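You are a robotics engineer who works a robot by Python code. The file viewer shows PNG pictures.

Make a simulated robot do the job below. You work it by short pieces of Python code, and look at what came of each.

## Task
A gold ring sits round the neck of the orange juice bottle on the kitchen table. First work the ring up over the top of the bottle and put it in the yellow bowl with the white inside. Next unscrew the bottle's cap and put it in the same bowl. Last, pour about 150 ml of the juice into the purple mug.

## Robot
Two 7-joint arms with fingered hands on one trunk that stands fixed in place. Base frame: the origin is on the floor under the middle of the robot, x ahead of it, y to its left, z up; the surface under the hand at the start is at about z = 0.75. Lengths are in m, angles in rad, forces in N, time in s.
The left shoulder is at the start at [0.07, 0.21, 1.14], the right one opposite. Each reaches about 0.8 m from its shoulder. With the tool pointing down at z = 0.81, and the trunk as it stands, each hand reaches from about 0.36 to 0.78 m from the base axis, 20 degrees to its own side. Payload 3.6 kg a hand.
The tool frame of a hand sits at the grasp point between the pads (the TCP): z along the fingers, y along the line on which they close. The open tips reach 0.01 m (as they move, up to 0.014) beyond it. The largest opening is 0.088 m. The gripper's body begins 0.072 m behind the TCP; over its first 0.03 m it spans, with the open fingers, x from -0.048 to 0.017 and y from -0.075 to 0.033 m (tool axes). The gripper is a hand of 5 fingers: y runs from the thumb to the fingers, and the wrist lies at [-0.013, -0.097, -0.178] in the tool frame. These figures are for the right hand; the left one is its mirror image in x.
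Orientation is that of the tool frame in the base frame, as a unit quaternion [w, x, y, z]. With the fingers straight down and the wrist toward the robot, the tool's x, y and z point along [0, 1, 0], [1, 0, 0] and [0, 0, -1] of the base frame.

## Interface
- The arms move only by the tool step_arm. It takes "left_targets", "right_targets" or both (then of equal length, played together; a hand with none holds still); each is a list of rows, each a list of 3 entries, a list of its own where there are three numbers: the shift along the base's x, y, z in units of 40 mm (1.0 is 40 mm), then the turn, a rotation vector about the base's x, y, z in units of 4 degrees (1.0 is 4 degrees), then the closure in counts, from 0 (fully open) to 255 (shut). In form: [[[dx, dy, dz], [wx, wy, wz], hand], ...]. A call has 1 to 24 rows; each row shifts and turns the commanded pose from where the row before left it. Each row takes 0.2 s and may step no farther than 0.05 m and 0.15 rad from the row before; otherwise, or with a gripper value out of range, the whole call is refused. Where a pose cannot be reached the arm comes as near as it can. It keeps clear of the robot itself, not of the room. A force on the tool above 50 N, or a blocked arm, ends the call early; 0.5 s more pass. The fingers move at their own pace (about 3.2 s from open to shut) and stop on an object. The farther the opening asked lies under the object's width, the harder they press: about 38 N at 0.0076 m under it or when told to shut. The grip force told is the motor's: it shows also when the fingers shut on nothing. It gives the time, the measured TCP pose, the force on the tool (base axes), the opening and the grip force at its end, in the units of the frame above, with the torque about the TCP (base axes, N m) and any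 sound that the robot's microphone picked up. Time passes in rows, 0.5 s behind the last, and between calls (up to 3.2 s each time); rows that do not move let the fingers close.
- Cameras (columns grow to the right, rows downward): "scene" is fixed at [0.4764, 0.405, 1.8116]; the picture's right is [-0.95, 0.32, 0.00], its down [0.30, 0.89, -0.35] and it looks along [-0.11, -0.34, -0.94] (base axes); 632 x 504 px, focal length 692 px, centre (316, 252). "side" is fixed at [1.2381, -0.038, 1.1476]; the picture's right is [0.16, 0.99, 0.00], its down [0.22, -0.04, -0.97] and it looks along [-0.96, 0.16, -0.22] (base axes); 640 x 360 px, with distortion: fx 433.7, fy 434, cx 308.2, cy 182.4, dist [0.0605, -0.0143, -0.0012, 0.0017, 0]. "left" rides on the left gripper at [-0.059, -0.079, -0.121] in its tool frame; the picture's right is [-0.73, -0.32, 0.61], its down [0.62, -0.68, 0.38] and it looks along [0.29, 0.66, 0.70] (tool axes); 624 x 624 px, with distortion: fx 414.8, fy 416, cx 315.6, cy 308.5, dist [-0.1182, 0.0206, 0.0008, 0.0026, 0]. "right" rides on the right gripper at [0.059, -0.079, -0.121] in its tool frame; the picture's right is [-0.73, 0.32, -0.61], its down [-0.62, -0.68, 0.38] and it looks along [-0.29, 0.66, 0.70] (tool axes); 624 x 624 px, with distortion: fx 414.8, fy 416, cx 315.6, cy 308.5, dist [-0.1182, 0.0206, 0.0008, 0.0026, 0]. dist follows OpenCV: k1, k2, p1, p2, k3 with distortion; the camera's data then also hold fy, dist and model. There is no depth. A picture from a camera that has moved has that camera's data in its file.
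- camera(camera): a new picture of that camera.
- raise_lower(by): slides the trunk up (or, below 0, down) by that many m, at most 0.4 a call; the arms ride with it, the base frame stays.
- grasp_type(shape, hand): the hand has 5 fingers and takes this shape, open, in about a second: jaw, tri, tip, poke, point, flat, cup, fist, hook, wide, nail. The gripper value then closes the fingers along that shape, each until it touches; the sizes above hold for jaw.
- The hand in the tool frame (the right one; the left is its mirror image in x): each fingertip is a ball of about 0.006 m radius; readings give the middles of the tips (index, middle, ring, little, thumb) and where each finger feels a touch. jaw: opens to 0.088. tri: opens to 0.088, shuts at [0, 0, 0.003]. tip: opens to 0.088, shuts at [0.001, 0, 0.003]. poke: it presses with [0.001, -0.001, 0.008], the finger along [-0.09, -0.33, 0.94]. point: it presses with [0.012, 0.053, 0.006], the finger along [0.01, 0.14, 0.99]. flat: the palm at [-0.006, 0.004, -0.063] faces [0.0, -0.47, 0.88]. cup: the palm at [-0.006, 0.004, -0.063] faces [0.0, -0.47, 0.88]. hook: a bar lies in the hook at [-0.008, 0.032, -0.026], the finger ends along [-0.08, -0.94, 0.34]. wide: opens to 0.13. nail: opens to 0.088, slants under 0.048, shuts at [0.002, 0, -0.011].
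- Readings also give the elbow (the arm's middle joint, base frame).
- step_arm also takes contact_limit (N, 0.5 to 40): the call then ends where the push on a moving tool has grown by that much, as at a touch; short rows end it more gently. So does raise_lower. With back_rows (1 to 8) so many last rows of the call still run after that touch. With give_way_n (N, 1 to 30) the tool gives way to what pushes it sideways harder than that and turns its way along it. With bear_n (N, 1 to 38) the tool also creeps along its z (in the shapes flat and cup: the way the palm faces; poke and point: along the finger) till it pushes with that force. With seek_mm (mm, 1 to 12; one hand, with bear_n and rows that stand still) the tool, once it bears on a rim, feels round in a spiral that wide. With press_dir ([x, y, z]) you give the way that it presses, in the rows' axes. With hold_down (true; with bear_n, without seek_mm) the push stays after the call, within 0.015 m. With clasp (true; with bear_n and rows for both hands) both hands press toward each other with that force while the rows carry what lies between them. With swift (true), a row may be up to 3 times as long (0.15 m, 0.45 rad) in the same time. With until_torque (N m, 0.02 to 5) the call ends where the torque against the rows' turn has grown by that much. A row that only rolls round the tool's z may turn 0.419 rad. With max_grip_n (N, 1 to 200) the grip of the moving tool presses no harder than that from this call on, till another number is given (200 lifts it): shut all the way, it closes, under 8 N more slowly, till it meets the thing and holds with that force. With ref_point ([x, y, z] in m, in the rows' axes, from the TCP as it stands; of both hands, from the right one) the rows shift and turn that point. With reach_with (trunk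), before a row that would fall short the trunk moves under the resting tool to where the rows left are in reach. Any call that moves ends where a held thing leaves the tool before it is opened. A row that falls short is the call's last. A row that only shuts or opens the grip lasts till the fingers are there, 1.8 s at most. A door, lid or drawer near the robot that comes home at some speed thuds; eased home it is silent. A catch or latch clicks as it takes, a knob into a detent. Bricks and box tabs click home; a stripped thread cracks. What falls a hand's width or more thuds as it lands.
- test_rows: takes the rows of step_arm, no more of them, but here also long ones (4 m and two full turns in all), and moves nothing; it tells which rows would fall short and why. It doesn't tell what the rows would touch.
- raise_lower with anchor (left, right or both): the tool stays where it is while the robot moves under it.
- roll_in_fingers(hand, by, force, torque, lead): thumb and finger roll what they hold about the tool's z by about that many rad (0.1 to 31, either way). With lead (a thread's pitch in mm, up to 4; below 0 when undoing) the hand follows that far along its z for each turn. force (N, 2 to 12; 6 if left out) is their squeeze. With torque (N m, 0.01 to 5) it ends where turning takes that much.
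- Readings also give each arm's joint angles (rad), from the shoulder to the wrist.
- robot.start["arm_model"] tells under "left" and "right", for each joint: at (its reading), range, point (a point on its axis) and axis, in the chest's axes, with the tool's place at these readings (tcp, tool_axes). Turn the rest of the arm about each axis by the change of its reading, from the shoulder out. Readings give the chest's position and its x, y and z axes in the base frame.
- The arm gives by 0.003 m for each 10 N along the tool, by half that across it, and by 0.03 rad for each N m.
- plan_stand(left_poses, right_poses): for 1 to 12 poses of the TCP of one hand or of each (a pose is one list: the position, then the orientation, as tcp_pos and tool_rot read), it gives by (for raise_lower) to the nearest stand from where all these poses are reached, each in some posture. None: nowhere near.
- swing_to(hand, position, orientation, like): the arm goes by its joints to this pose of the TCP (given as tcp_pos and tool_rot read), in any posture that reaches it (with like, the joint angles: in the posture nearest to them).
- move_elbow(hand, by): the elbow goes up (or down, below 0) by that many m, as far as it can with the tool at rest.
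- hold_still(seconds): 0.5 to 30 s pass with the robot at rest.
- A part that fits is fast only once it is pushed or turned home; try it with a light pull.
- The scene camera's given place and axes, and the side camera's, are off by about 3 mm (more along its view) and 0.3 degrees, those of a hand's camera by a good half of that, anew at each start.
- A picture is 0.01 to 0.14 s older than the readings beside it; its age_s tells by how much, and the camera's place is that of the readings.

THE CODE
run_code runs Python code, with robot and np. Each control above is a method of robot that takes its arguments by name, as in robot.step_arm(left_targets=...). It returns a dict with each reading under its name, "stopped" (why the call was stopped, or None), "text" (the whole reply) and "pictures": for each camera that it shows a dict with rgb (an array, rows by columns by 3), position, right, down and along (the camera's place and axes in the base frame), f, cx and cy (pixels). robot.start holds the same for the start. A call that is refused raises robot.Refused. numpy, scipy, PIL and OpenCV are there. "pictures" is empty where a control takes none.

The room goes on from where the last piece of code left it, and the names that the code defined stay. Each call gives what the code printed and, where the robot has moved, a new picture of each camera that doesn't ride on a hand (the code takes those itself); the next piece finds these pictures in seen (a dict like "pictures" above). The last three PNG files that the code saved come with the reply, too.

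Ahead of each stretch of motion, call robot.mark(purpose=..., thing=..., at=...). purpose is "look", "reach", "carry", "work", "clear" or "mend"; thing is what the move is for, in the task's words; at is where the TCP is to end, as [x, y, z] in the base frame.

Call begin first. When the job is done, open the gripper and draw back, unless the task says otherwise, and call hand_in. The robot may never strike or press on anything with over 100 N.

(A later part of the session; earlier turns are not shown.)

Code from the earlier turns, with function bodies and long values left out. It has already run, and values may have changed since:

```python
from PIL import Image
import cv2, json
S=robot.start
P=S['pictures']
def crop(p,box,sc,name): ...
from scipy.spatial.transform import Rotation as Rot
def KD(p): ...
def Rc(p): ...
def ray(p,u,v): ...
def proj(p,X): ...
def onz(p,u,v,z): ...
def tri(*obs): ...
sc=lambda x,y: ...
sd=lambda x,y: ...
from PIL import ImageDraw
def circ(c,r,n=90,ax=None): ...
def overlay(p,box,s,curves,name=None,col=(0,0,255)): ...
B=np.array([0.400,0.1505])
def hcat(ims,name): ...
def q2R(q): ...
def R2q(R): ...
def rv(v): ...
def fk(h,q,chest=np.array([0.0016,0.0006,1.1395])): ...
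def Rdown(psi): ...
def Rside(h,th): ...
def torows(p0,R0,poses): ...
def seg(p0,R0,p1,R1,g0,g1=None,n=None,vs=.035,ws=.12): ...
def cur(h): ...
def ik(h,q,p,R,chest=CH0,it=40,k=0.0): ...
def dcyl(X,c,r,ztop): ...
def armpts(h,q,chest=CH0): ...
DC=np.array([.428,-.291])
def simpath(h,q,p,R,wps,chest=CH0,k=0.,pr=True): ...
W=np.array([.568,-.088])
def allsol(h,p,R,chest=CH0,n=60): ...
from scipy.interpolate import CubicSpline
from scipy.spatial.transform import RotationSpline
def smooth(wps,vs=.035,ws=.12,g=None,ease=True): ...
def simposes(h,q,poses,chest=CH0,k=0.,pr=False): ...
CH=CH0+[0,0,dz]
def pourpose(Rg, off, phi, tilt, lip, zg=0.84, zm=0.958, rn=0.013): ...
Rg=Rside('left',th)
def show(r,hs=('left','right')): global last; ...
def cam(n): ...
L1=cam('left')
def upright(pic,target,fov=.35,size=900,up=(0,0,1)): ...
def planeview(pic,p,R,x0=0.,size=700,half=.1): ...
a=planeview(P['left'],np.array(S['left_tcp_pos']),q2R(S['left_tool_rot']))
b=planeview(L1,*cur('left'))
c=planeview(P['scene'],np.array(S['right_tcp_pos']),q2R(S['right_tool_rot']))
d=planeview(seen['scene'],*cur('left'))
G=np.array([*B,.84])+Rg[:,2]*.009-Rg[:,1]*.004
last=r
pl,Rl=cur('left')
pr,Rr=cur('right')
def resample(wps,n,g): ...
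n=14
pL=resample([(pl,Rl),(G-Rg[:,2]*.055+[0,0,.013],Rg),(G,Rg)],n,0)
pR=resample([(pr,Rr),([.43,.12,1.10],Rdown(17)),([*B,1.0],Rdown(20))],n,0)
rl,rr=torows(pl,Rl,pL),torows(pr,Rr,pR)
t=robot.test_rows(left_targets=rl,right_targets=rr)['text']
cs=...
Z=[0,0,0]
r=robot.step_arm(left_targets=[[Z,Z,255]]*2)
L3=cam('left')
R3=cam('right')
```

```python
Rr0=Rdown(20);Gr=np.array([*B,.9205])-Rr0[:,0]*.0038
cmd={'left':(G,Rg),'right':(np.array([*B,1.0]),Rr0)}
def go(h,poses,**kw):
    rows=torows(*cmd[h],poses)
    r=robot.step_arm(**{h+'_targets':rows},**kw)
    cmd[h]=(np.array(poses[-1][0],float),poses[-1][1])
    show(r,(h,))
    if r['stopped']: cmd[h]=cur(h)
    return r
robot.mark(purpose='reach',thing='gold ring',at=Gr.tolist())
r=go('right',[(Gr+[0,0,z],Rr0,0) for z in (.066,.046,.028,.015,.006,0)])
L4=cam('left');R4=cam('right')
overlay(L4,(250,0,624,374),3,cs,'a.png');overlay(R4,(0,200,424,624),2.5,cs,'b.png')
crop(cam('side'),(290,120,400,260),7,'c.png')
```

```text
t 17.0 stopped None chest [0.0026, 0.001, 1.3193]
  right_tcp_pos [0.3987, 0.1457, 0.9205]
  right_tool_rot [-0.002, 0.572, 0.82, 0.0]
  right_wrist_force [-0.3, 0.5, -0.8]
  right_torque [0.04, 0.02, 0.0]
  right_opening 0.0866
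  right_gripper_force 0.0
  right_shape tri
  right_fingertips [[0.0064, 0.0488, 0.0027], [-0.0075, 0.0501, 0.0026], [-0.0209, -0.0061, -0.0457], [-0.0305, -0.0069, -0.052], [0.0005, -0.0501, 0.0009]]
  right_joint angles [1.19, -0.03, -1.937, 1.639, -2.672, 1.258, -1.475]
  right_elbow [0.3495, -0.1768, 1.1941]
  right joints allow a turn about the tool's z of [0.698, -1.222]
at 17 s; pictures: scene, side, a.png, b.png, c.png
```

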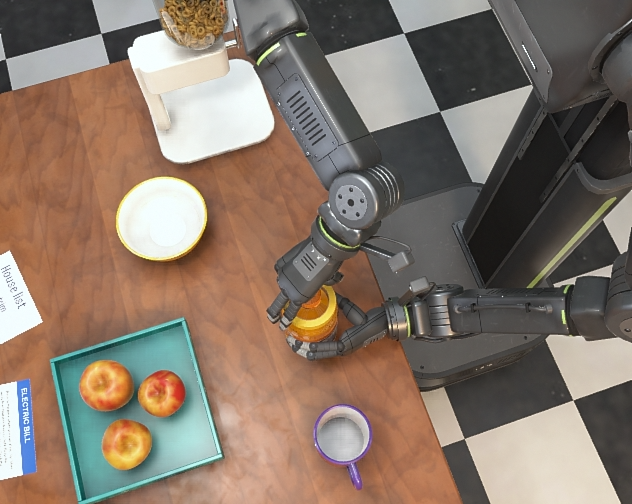

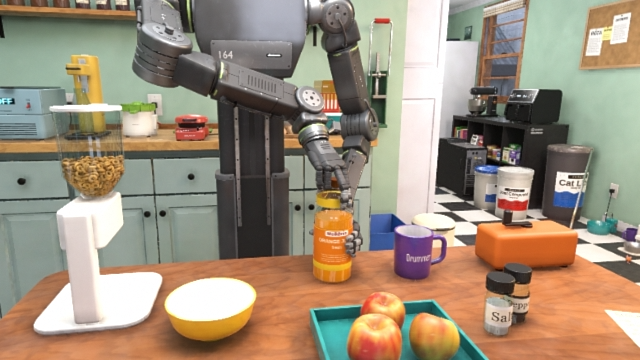

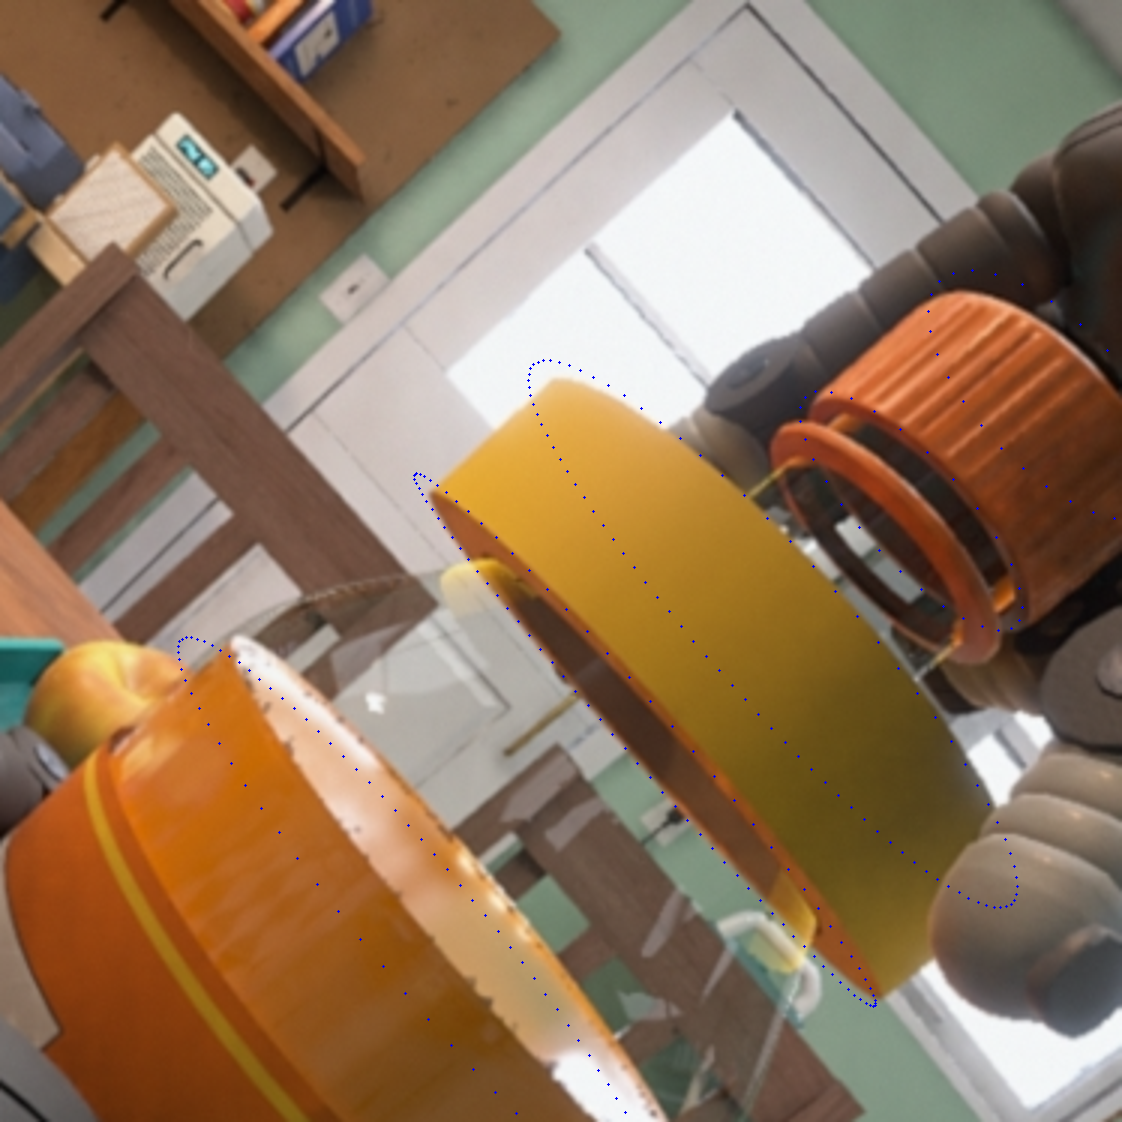

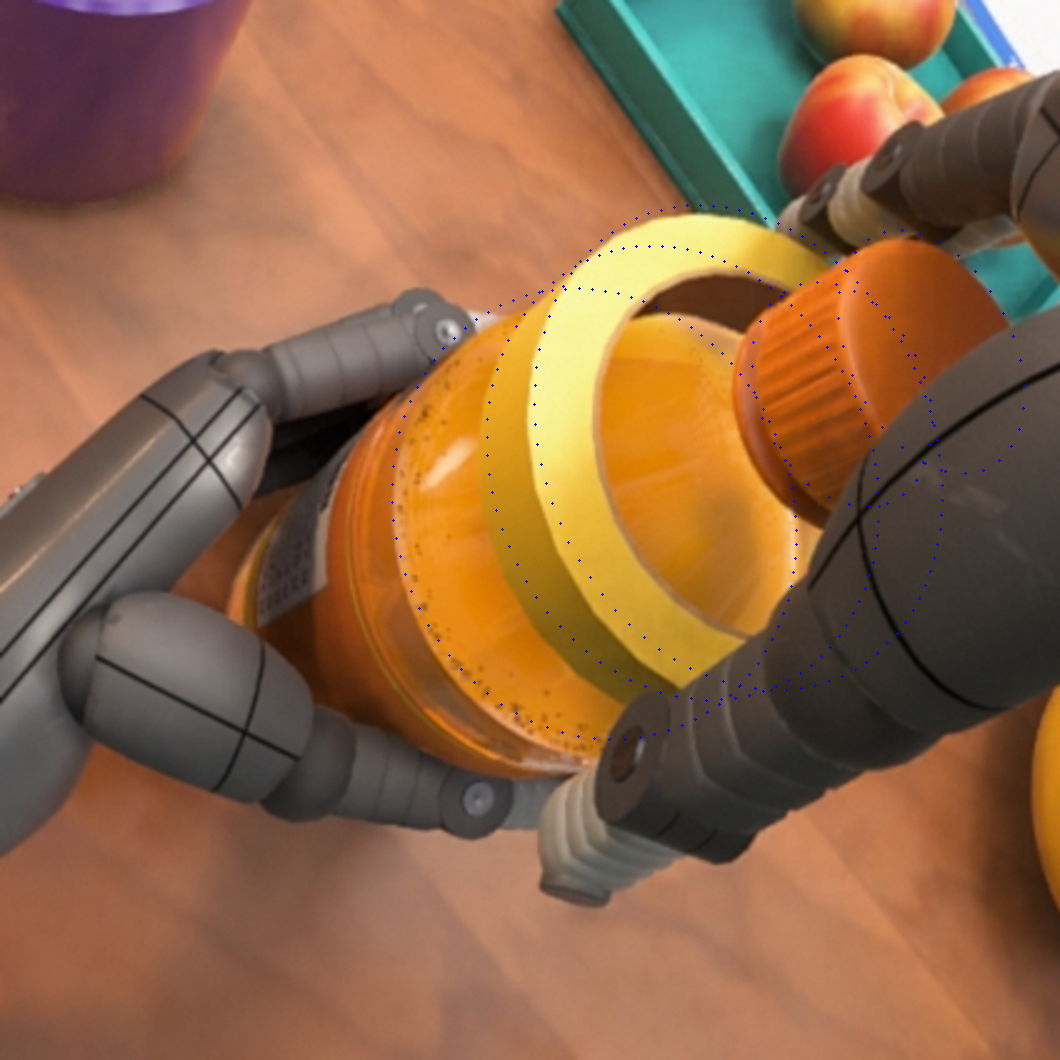

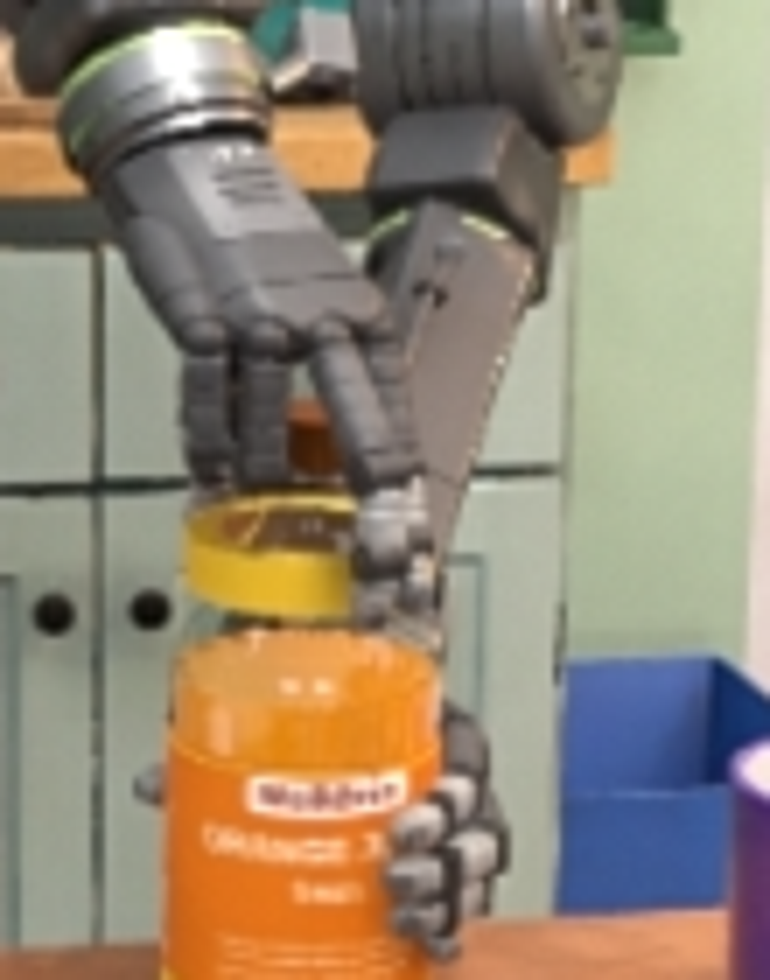

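```python
cmd['right']=(cur('right')[0],Rr0)
p1=cmd['right'][0]+Rr0[:,1]*.0025
r=go('right',[(p1,Rr0,25),(p1,Rr0,110)],max_grip_n=10)
if .066<r['right_opening']<.078 and r['right_gripper_force']>5:
    robot.mark(purpose='work',thing='gold ring',at=(p1+[0,0,.075]).tolist())
    r=go('right',[(p1+[0,0,z],Rr0,110) for z in (.004,.012,.022,.034,.047,.061,.075)])
L4=cam('left');R4=cam('right')
overlay(R4,(0,200,424,624),2.5,cs,'b.png')
crop(cam('side'),(290,90,400,260),6,'c.png')
```

```text
t 18.6 stopped None chest [0.0015, 0.0003, 1.321]
  right_tcp_pos [0.4014, 0.1466, 0.9211]
  right_tool_rot [-0.002, 0.572, 0.82, 0.0]
  right_wrist_force [-0.8, -1.1, -0.2]
  right_torque [-0.05, 0.05, 0.01]
  right_opening 0.069
  right_gripper_force 10.2
  right_shape tri
  right_fingertips [[0.0068, 0.0381, 0.0034], [-0.0072, 0.0379, 0.0034], [-0.0208, -0.0063, -0.0517], [-0.0303, -0.0058, -0.056], [0.0, -0.0401, 0.0037]]
  right_touch [[0.0056, 0.0336, 0.0042], [-0.0063, 0.0339, 0.0025], None, None, [0.0013, -0.0357, 0.0001]]
  right_joint angles [1.166, -0.024, -1.908, 1.628, -2.683, 1.265, -1.508]
  right_elbow [0.3494, -0.1744, 1.19]
  right joints allow a turn about the tool's z of [0.698, -1.222]
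t 20.5 stopped None chest [0.0016, 0.0003, 1.3212]
  right_tcp_pos [0.401, 0.1483, 0.9944]
  right_tool_rot [-0.002, 0.573, 0.82, 0.001]
  right_wrist_force [0.9, -0.4, -0.6]
  right_torque [-0.02, -0.02, 0.01]
  right_opening 0.0691
  right_gripper_force 10.2
  right_shape tri
  right_fingertips [[0.0068, 0.0381, 0.0034], [-0.008, 0.0382, 0.0031], [-0.0209, -0.0043, -0.0552], [-0.0314, -0.0041, -0.0596], [0.0, -0.0401, 0.0037]]
  right_touch [[0.0056, 0.0344, 0.003], [-0.0058, 0.0337, 0.0026], None, None, [0.0014, -0.0348, 0.0]]
  right_joint angles [1.396, -0.028, -1.895, 1.782, -2.484, 1.323, -1.442]
  right_elbow [0.37, -0.1741, 1.2564]
  right joints allow a turn about the tool's z of [0.698, -1.047]
at 20 s; pictures: scene, side, b.png, c.png
```

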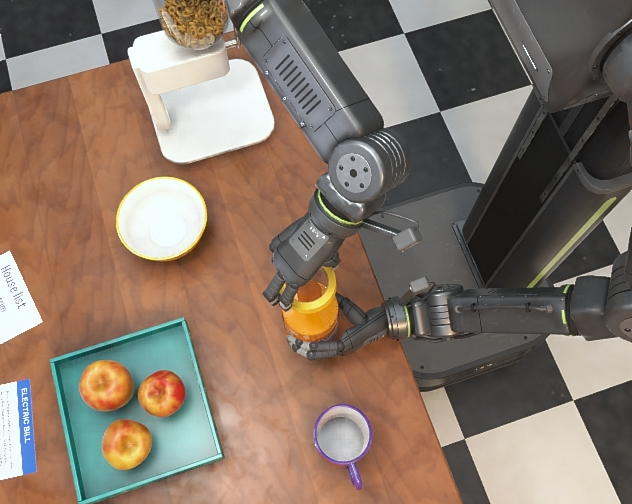

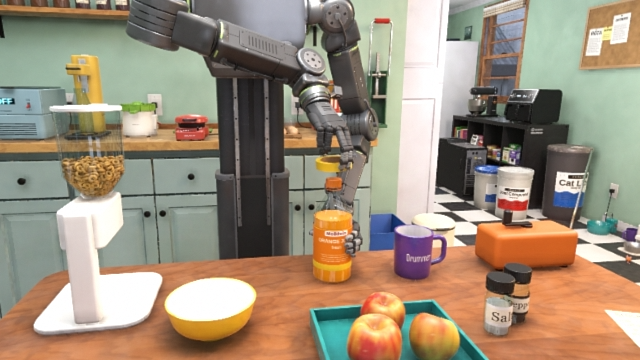

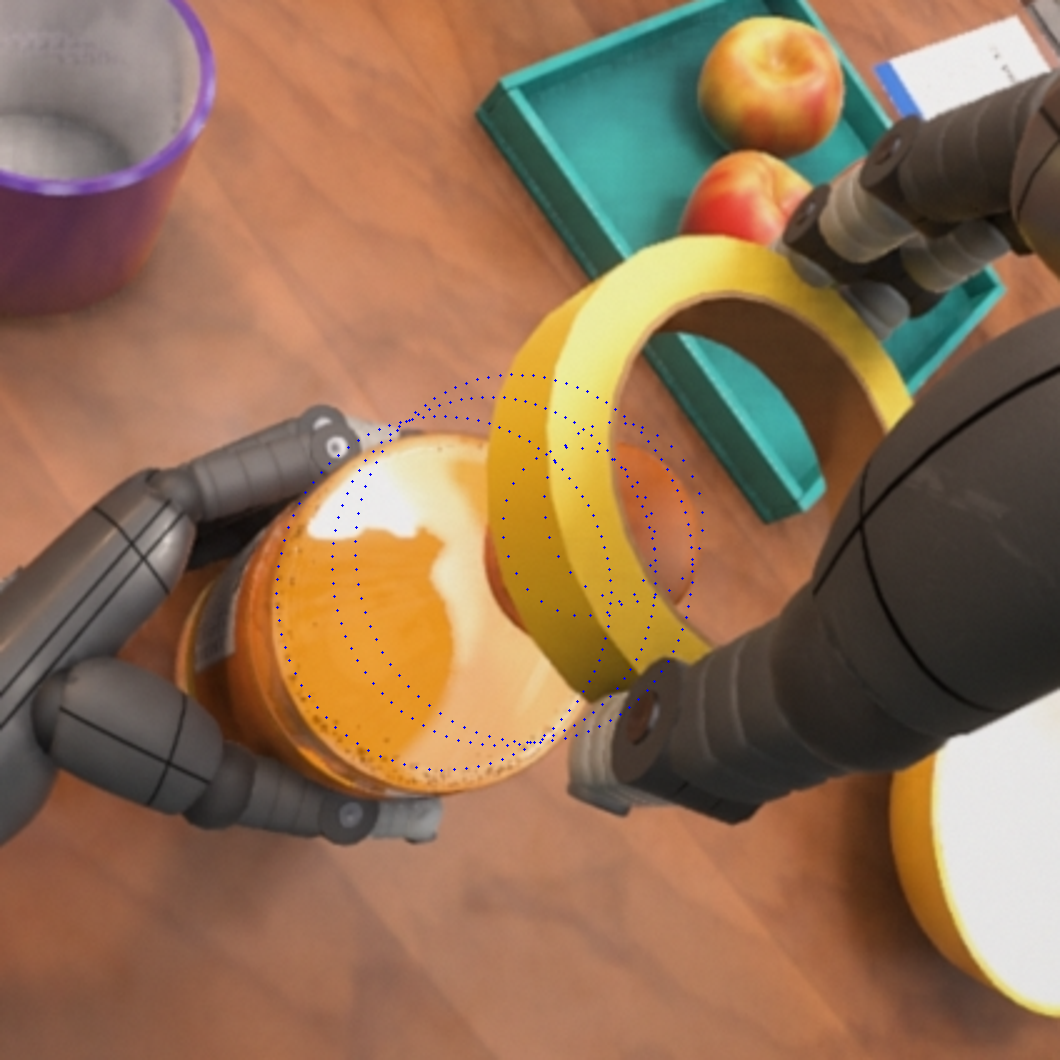

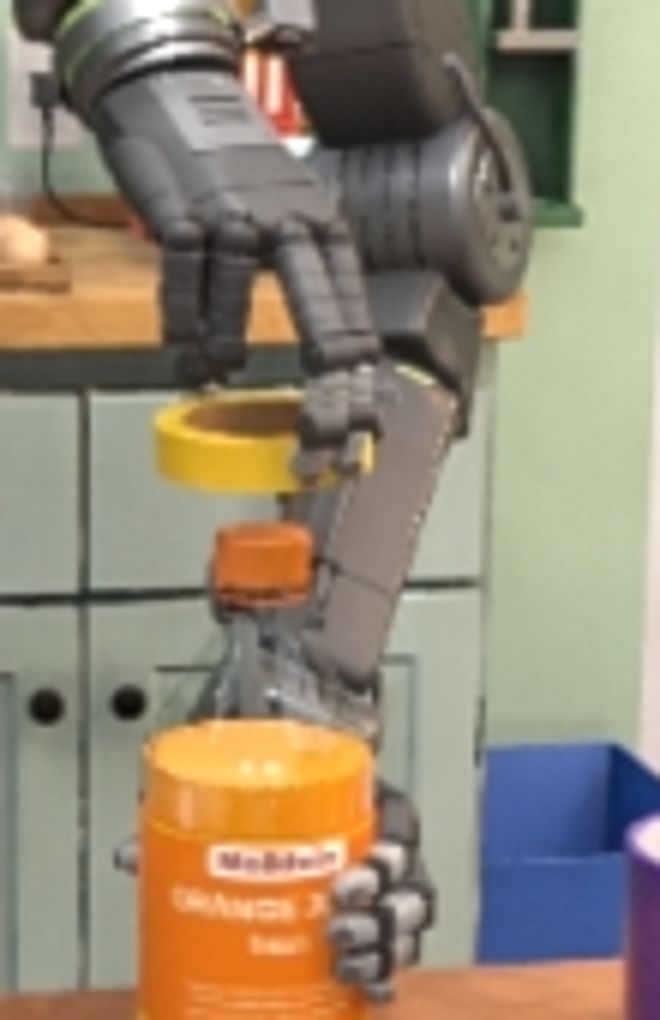

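```python
show(last,('left',))
overlay(L4,(0,0,624,624),1.5,cs,'a.png')
pr,Rr=cur('right')
for pb in (-40,-50):
    Rb=Rdown(pb)
    ps=smooth([(cmd['right'][0],Rr0),([.49,.03,.985],Rdown(-10)),([*(W+[-.008,.011]),.915],Rdown(pb+8)),([*W,.86],Rb)],g=[110]*4)+seg([*W,.86],Rb,[*W,.768],Rb,110)
    print(len(ps),robot.test_rows(right_targets=torows(*cmd['right'],ps))['text'])
    simposes('right',last['right_joint angles'],ps,CH,pr=2)
```

```text
t 20.5 stopped None chest [0.0016, 0.0003, 1.3212]
  left_tcp_pos [0.4037, 0.1411, 0.841]
  left_tool_rot [0.654, 0.271, 0.653, -0.27]
  left_wrist_force [-2.3, -0.9, 0.4]
  left_torque [0.07, -0.07, 0.04]
  left_opening 0.072
  left_gripper_force 37.8
  left_shape wide
  left_fingertips [[-0.0059, 0.0454, 0.0021], [0.0081, 0.0433, 0.0039], [0.0227, 0.0439, 0.0013], [0.037, 0.0472, -0.0161], [0.0003, -0.04, 0.003]]
  left_touch [[-0.0064, 0.0411, -0.0182], [0.0092, 0.0405, 0.0015], [0.0227, 0.0414, -0.0001], [0.0371, 0.0327, -0.031], [0.0003, -0.0359, -0.0185]]
  left_joint angles [-0.239, 0.358, -0.592, 1.302, 0.803, 0.764, 1.1]
  left_elbow [0.0231, 0.3034, 1.0284]
15 every row is in reach
right fingertips at the last pose, as now bent (base frame): [[0.602, -0.106, 0.764], [0.593, -0.118, 0.765], [0.551, -0.1, 0.823], [0.546, -0.108, 0.827], [0.538, -0.061, 0.765]]
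0 [0.41  0.135 0.995] q [ 1.4  -0.01 -1.89  1.78 -2.48  1.34 -1.42] e 0.000 elb [ 0.369 -0.181  1.258] wr [0.321 0.095 1.173] disp 0.166
2 [0.448 0.088 0.994] q [ 1.39  0.09 -1.88  1.77 -2.46  1.41 -1.32] e 0.000 elb [ 0.371 -0.21   1.257] wr [0.352 0.069 1.172] disp 0.155
4 [0.486 0.036 0.986] q [ 1.43  0.17 -1.92  1.72 -2.41  1.41 -1.21] e 0.000 elb [ 0.372 -0.235  1.267] wr [0.388 0.038 1.164] disp 0.150
6 [ 0.523 -0.02   0.969] q [ 1.4   0.26 -1.93  1.64 -2.41  1.39 -1.17] e 0.000 elb [ 0.367 -0.263  1.26 ] wr [0.428 0.    1.146] disp 0.126
8 [ 0.553 -0.066  0.934] q [ 1.34  0.29 -1.94  1.49 -2.42  1.34 -1.14] e 0.000 elb [ 0.361 -0.273  1.241] wr [ 0.462 -0.031  1.112] disp 0.095
10 [ 0.566 -0.086  0.877] q [ 1.22  0.22 -1.95  1.24 -2.44  1.28 -1.07] e 0.000 elb [ 0.352 -0.251  1.205] wr [ 0.482 -0.037  1.054] disp 0.063
12 [ 0.568 -0.088  0.829] q [ 1.12  0.14 -1.96  1.03 -2.46  1.2  -1.06] e 0.000 elb [ 0.341 -0.226  1.176] wr [ 0.486 -0.035  1.007] disp 0.057
14 [ 0.568 -0.088  0.768] q [ 0.96 -0.02 -1.98  0.63 -2.47  1.   -1.13] e 0.000 elb [ 0.314 -0.177  1.136] wr [ 0.486 -0.035  0.946] disp 0.091
15 every row is in reach
right fingertips at the last pose, as now bent (base frame): [[0.599, -0.111, 0.764], [0.587, -0.121, 0.765], [0.55, -0.097, 0.823], [0.543, -0.104, 0.827], [0.543, -0.056, 0.765]]
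0 [0.411 0.134 0.995] q [ 1.4  -0.   -1.89  1.78 -2.48  1.34 -1.42] e 0.000 elb [ 0.37  -0.182  1.258] wr [0.322 0.094 1.173] disp 0.166
2 [0.451 0.083 0.992] q [ 1.39  0.1  -1.88  1.77 -2.47  1.4  -1.33] e 0.000 elb [ 0.371 -0.215  1.257] wr [0.355 0.064 1.17 ] disp 0.153
4 [0.49  0.03  0.985] q [ 1.43  0.18 -1.92  1.72 -2.41  1.41 -1.2 ] e 0.000 elb [ 0.371 -0.238  1.267] wr [0.392 0.035 1.163] disp 0.148
6 [ 0.525 -0.023  0.969] q [ 1.43  0.23 -1.96  1.61 -2.36  1.41 -1.1 ] e 0.000 elb [ 0.369 -0.255  1.267] wr [0.432 0.005 1.147] disp 0.133
8 [ 0.553 -0.066  0.936] q [ 1.36  0.24 -1.96  1.43 -2.34  1.41 -1.02] e 0.000 elb [ 0.365 -0.257  1.246] wr [ 0.468 -0.017  1.114] disp 0.106
10 [ 0.566 -0.086  0.877] q [ 1.23  0.16 -1.97  1.16 -2.34  1.35 -0.97] e 0.000 elb [ 0.355 -0.232  1.207] wr [ 0.492 -0.023  1.055] disp 0.076
12 [ 0.568 -0.088  0.829] q [ 1.12  0.07 -1.98  0.92 -2.35  1.25 -0.98] e 0.000 elb [ 0.342 -0.204  1.176] wr [ 0.496 -0.022  1.007] disp 0.073
14 [ 0.568 -0.088  0.768] q [ 0.93 -0.15 -1.99  0.38 -2.35  1.02 -1.13] e 0.000 elb [ 0.302 -0.139  1.131] wr [ 0.496 -0.022  0.946] disp 0.122
at 20 s; pictures: scene, side, a.png
```

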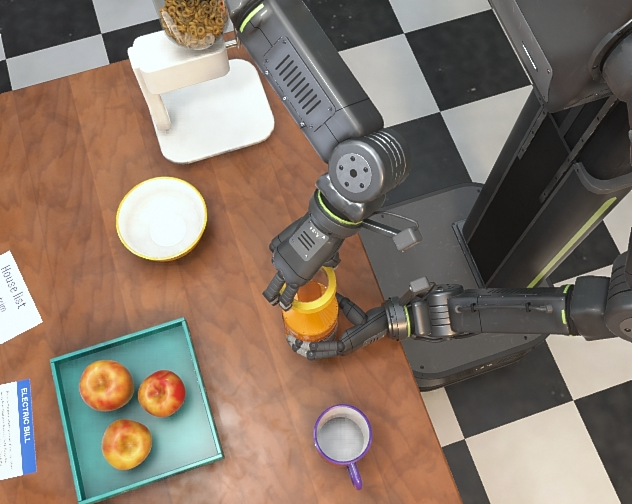

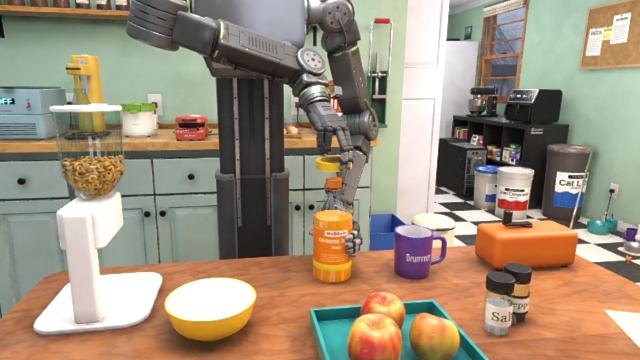

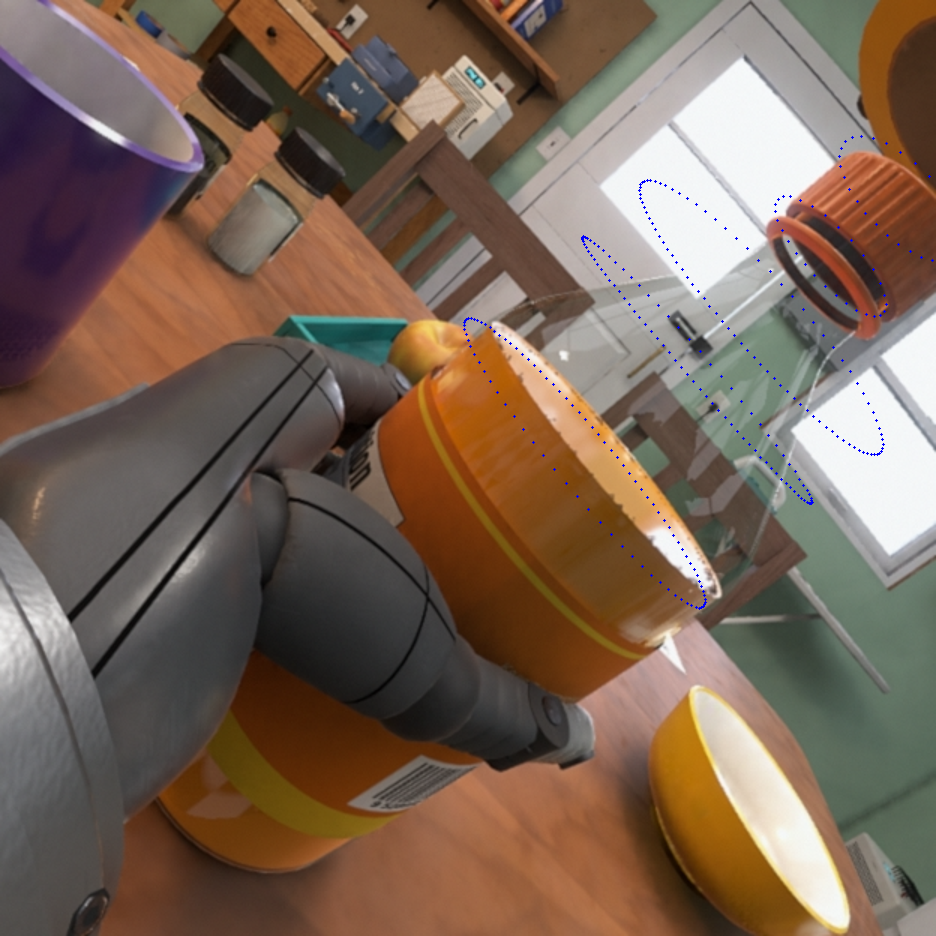

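```python
Rb=Rdown(-48)
ps=smooth([(cmd['right'][0],Rr0),([.495,.025,.985],Rdown(-16)),([*(W+[-.003,.004]),.915],Rb)],g=[110]*3)
t=robot.test_rows(right_targets=torows(*cmd['right'],ps))['text'];print(t)
if t.startswith('every'):
    robot.mark(purpose='carry',thing='gold ring',at=[*W.tolist(),.772])
    r=go('right',ps)
    X,pts=armpts('right',r['right_joint angles'],np.array(r['chest position']));print('disp',dcyl(X,DC,.057,1.107))
    simposes('right',r['right_joint angles'],seg(*cmd['right'],[*W,.768],Rb,0,vs=.02),np.array(r['chest position']),pr=1)
    R5=cam('right')
    overlay(R5,(0,0,624,624),2,[circ([*W,.806],.072),circ([*W,.757],.03)],'a.png')
    crop(cam('side'),(20,0,340,360),3,'b.png')
```

```text
every row is in reach
right fingertips at the last pose, as now bent (base frame): [[0.597, -0.107, 0.911], [0.585, -0.117, 0.912], [0.547, -0.094, 0.97], [0.54, -0.101, 0.974], [0.539, -0.053, 0.912]]
t 23.7 stopped None chest [0.0033, -0.0002, 1.319]
  right_tcp_pos [0.5662, -0.0851, 0.9162]
  right_tool_rot [0.0, 0.934, 0.358, -0.002]
  right_wrist_force [0.1, -0.4, -0.6]
  right_torque [0.02, -0.04, 0.03]
  right_opening 0.0638
  right_gripper_force 10.3
  right_shape tri
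  right_fingertips [[0.0068, 0.0374, 0.003], [-0.0081, 0.0367, 0.0029], [-0.0208, -0.0038, -0.0547], [-0.0314, -0.0041, -0.0596], [-0.0005, -0.039, 0.003]]
  right_touch [[0.0059, 0.0329, 0.003], [-0.0056, 0.0335, 0.0033], None, None, [0.0013, -0.0352, 0.0029]]
  right_joint angles [1.443, 0.141, -2.164, 1.293, -2.124, 1.312, -0.862]
  right_elbow [0.3725, -0.2323, 1.2637]
  right joints allow a turn about the tool's z of [0.698, -1.571]
disp 0.12170795716687638
0 [ 0.565 -0.084  0.897] q [ 1.39  0.11 -2.18  1.23 -2.14  1.28 -0.86] e 0.000 elb [ 0.371 -0.223  1.249] wr [ 0.491 -0.021  1.075] disp 0.110
1 [ 0.566 -0.085  0.878] q [ 1.35  0.09 -2.19  1.17 -2.16  1.25 -0.87] e 0.000 elb [ 0.367 -0.216  1.236] wr [ 0.492 -0.021  1.056] disp 0.101
2 [ 0.566 -0.085  0.86 ] q [ 1.3   0.07 -2.2   1.1  -2.17  1.22 -0.87] e 0.000 elb [ 0.363 -0.209  1.222] wr [ 0.492 -0.022  1.038] disp 0.094
3 [ 0.566 -0.086  0.842] q [ 1.26  0.04 -2.21  1.02 -2.18  1.19 -0.89] e 0.000 elb [ 0.358 -0.202  1.208] wr [ 0.492 -0.022  1.019] disp 0.089
4 [ 0.567 -0.086  0.823] q [ 1.2   0.01 -2.22  0.93 -2.18  1.15 -0.91] e 0.000 elb [ 0.351 -0.192  1.193] wr [ 0.493 -0.023  1.001] disp 0.087
5 [ 0.567 -0.087  0.805] q [ 1.15 -0.02 -2.22  0.82 -2.19  1.11 -0.93] e 0.000 elb [ 0.343 -0.182  1.178] wr [ 0.493 -0.023  0.983] disp 0.088
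6 [ 0.568 -0.088  0.786] q [ 1.08 -0.07 -2.23  0.68 -2.19  1.06 -0.98] e 0.000 elb [ 0.332 -0.168  1.161] wr [ 0.493 -0.024  0.964] disp 0.096
7 [ 0.568 -0.088  0.768] q [ 1.   -0.13 -2.22  0.49 -2.17  0.99 -1.06] e 0.000 elb [ 0.314 -0.148  1.141] wr [ 0.494 -0.024  0.946] disp 0.114
at 24 s; pictures: scene, side, a.png, b.png
```

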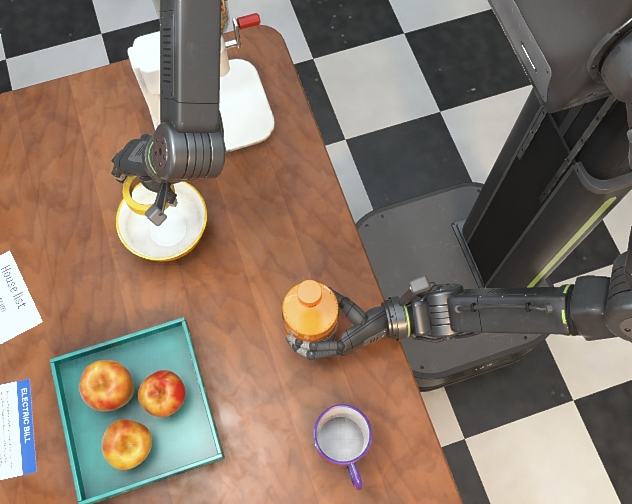

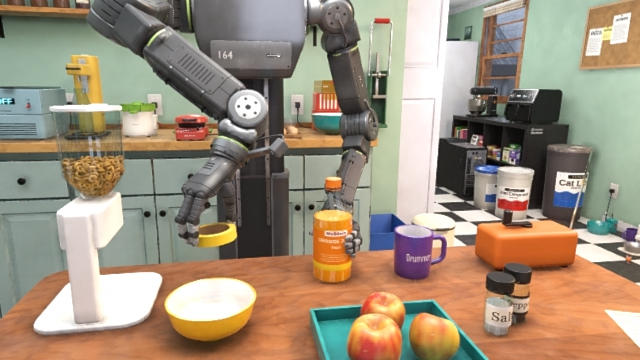

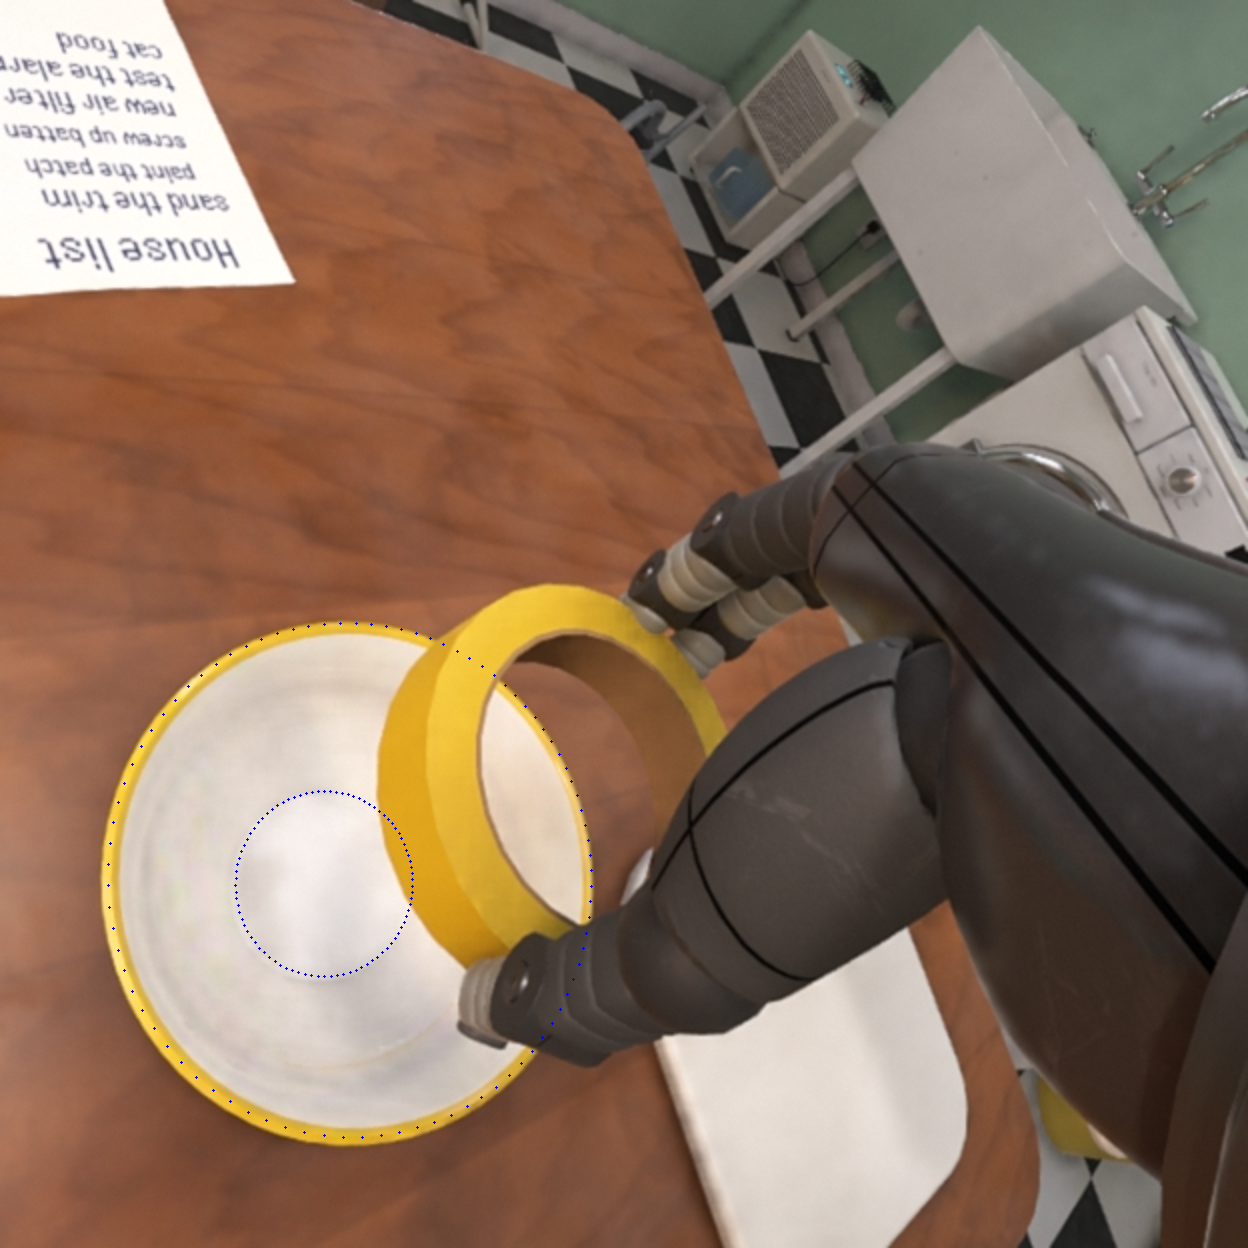

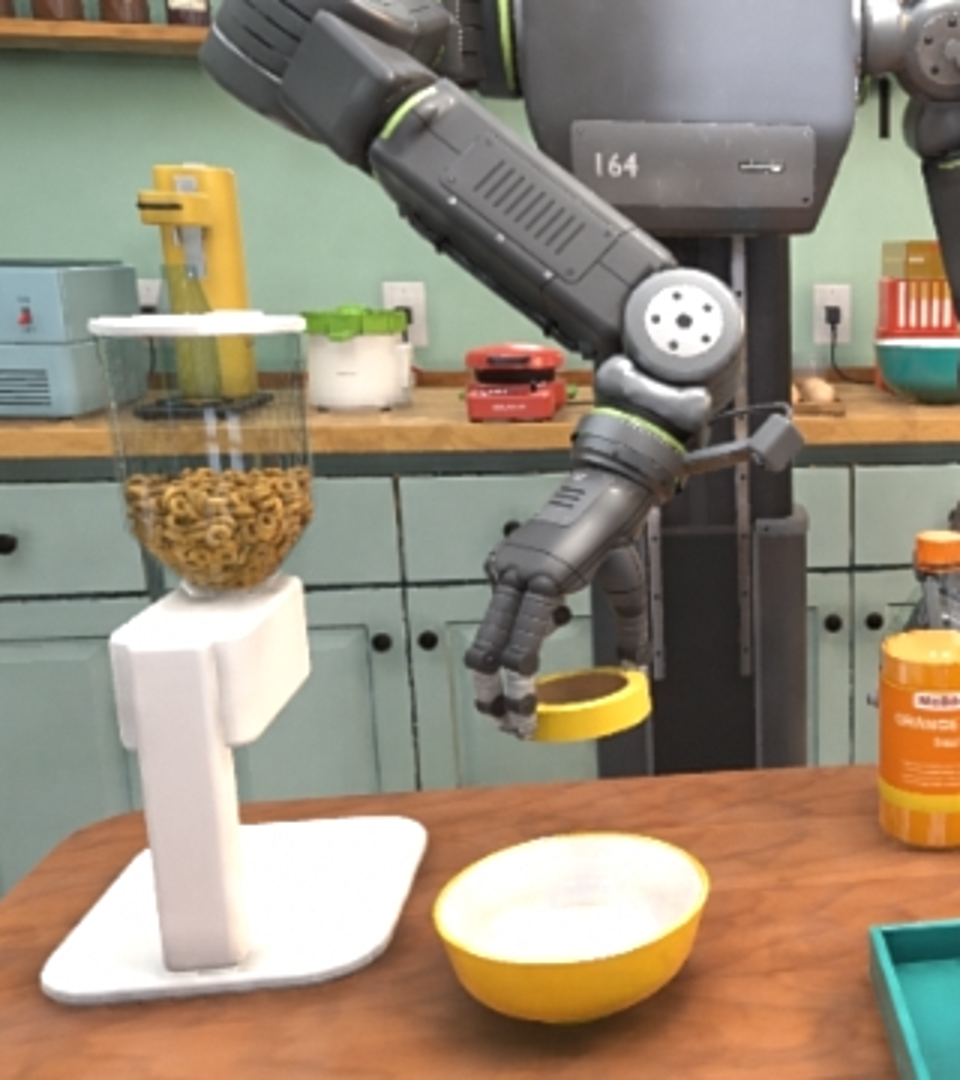

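```python
W=np.array([.5672,-.0882])
cmd['right']=(cur('right')[0],Rb)
T=np.array([*W,0])-Rb[:,0]*.003
r=go('right',[(T+[0,0,z],Rb,110) for z in (.90,.872,.844,.818,.80,.79)])
X,pts=armpts('right',r['right_joint angles'],np.array(r['chest position']));dd=dcyl(X,DC,.057,1.107);print('disp',dd)
if not r['stopped'] and dd>.06:
    r=go('right',[(T+[0,0,z],Rb,110) for z in (.785,.78,.776,.772,.769,.766)],contact_limit=2.5)
R5=cam('right')
overlay(R5,(0,0,624,624),2,[],'a.png')
crop(cam('side'),(20,0,340,360),3,'b.png')
```

```text
t 25.5 stopped None chest [0.001, 0.0005, 1.3202]
  right_tcp_pos [0.5646, -0.0898, 0.7887]
  right_tool_rot [-0.002, 0.934, 0.358, 0.002]
  right_wrist_force [0.0, 1.7, -0.6]
  right_torque [-0.02, -0.03, -0.01]
  right_opening 0.0638
  right_gripper_force 9.8
  right_shape tri
  right_fingertips [[0.0068, 0.0374, 0.003], [-0.0081, 0.0367, 0.0029], [-0.0208, -0.0038, -0.0547], [-0.0314, -0.0041, -0.0596], [-0.0005, -0.039, 0.003]]
  right_touch [[0.0058, 0.033, 0.0031], [-0.0058, 0.0326, 0.0028], None, None, [0.0013, -0.0353, 0.0024]]
  right_joint angles [1.089, -0.021, -2.169, 0.763, -2.253, 1.091, -0.953]
  right_elbow [0.3323, -0.1803, 1.1665]
  right joints allow a turn about the tool's z of [0.175, -2.094]
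disp 0.08976720069089361
t 26.9 stopped stopped in row 5 (right hand): the force on the tool changed by as much as was asked; the commanded pose now lies on the row's line, as far along as the tool got chest [0.0014, 0.0008, 1.3202]
  right_tcp_pos [0.5648, -0.0884, 0.7765]
  right_tool_rot [-0.002, 0.934, 0.358, 0.002]
  right_wrist_force [0.5, -1.1, 0.9]
  right_torque [0.0, 0.05, 0.03]
  right_opening 0.0638
  right_gripper_force 10.2
  right_shape tri
  right_fingertips [[0.0068, 0.0374, 0.003], [-0.0078, 0.0372, 0.0047], [-0.0208, -0.0038, -0.0547], [-0.0314, -0.0041, -0.0596], [-0.0009, -0.0394, 0.0027]]
  right_touch [[0.0066, 0.0343, 0.0033], [-0.0053, 0.033, 0.0033], None, None, [0.0012, -0.0363, 0.0029]]
  right_joint angles [1.004, -0.037, -2.037, 0.653, -2.365, 1.084, -1.025]
  right_elbow [0.3224, -0.1727, 1.1449]
  right joints allow a turn about the tool's z of [0.175, -2.094]
  stopped in row 5 (right hand) the force on the tool changed by as much as was asked; the commanded pose now lies on the row's line, as far along as the tool got
at 27 s; pictures: scene, side, a.png, b.png
```

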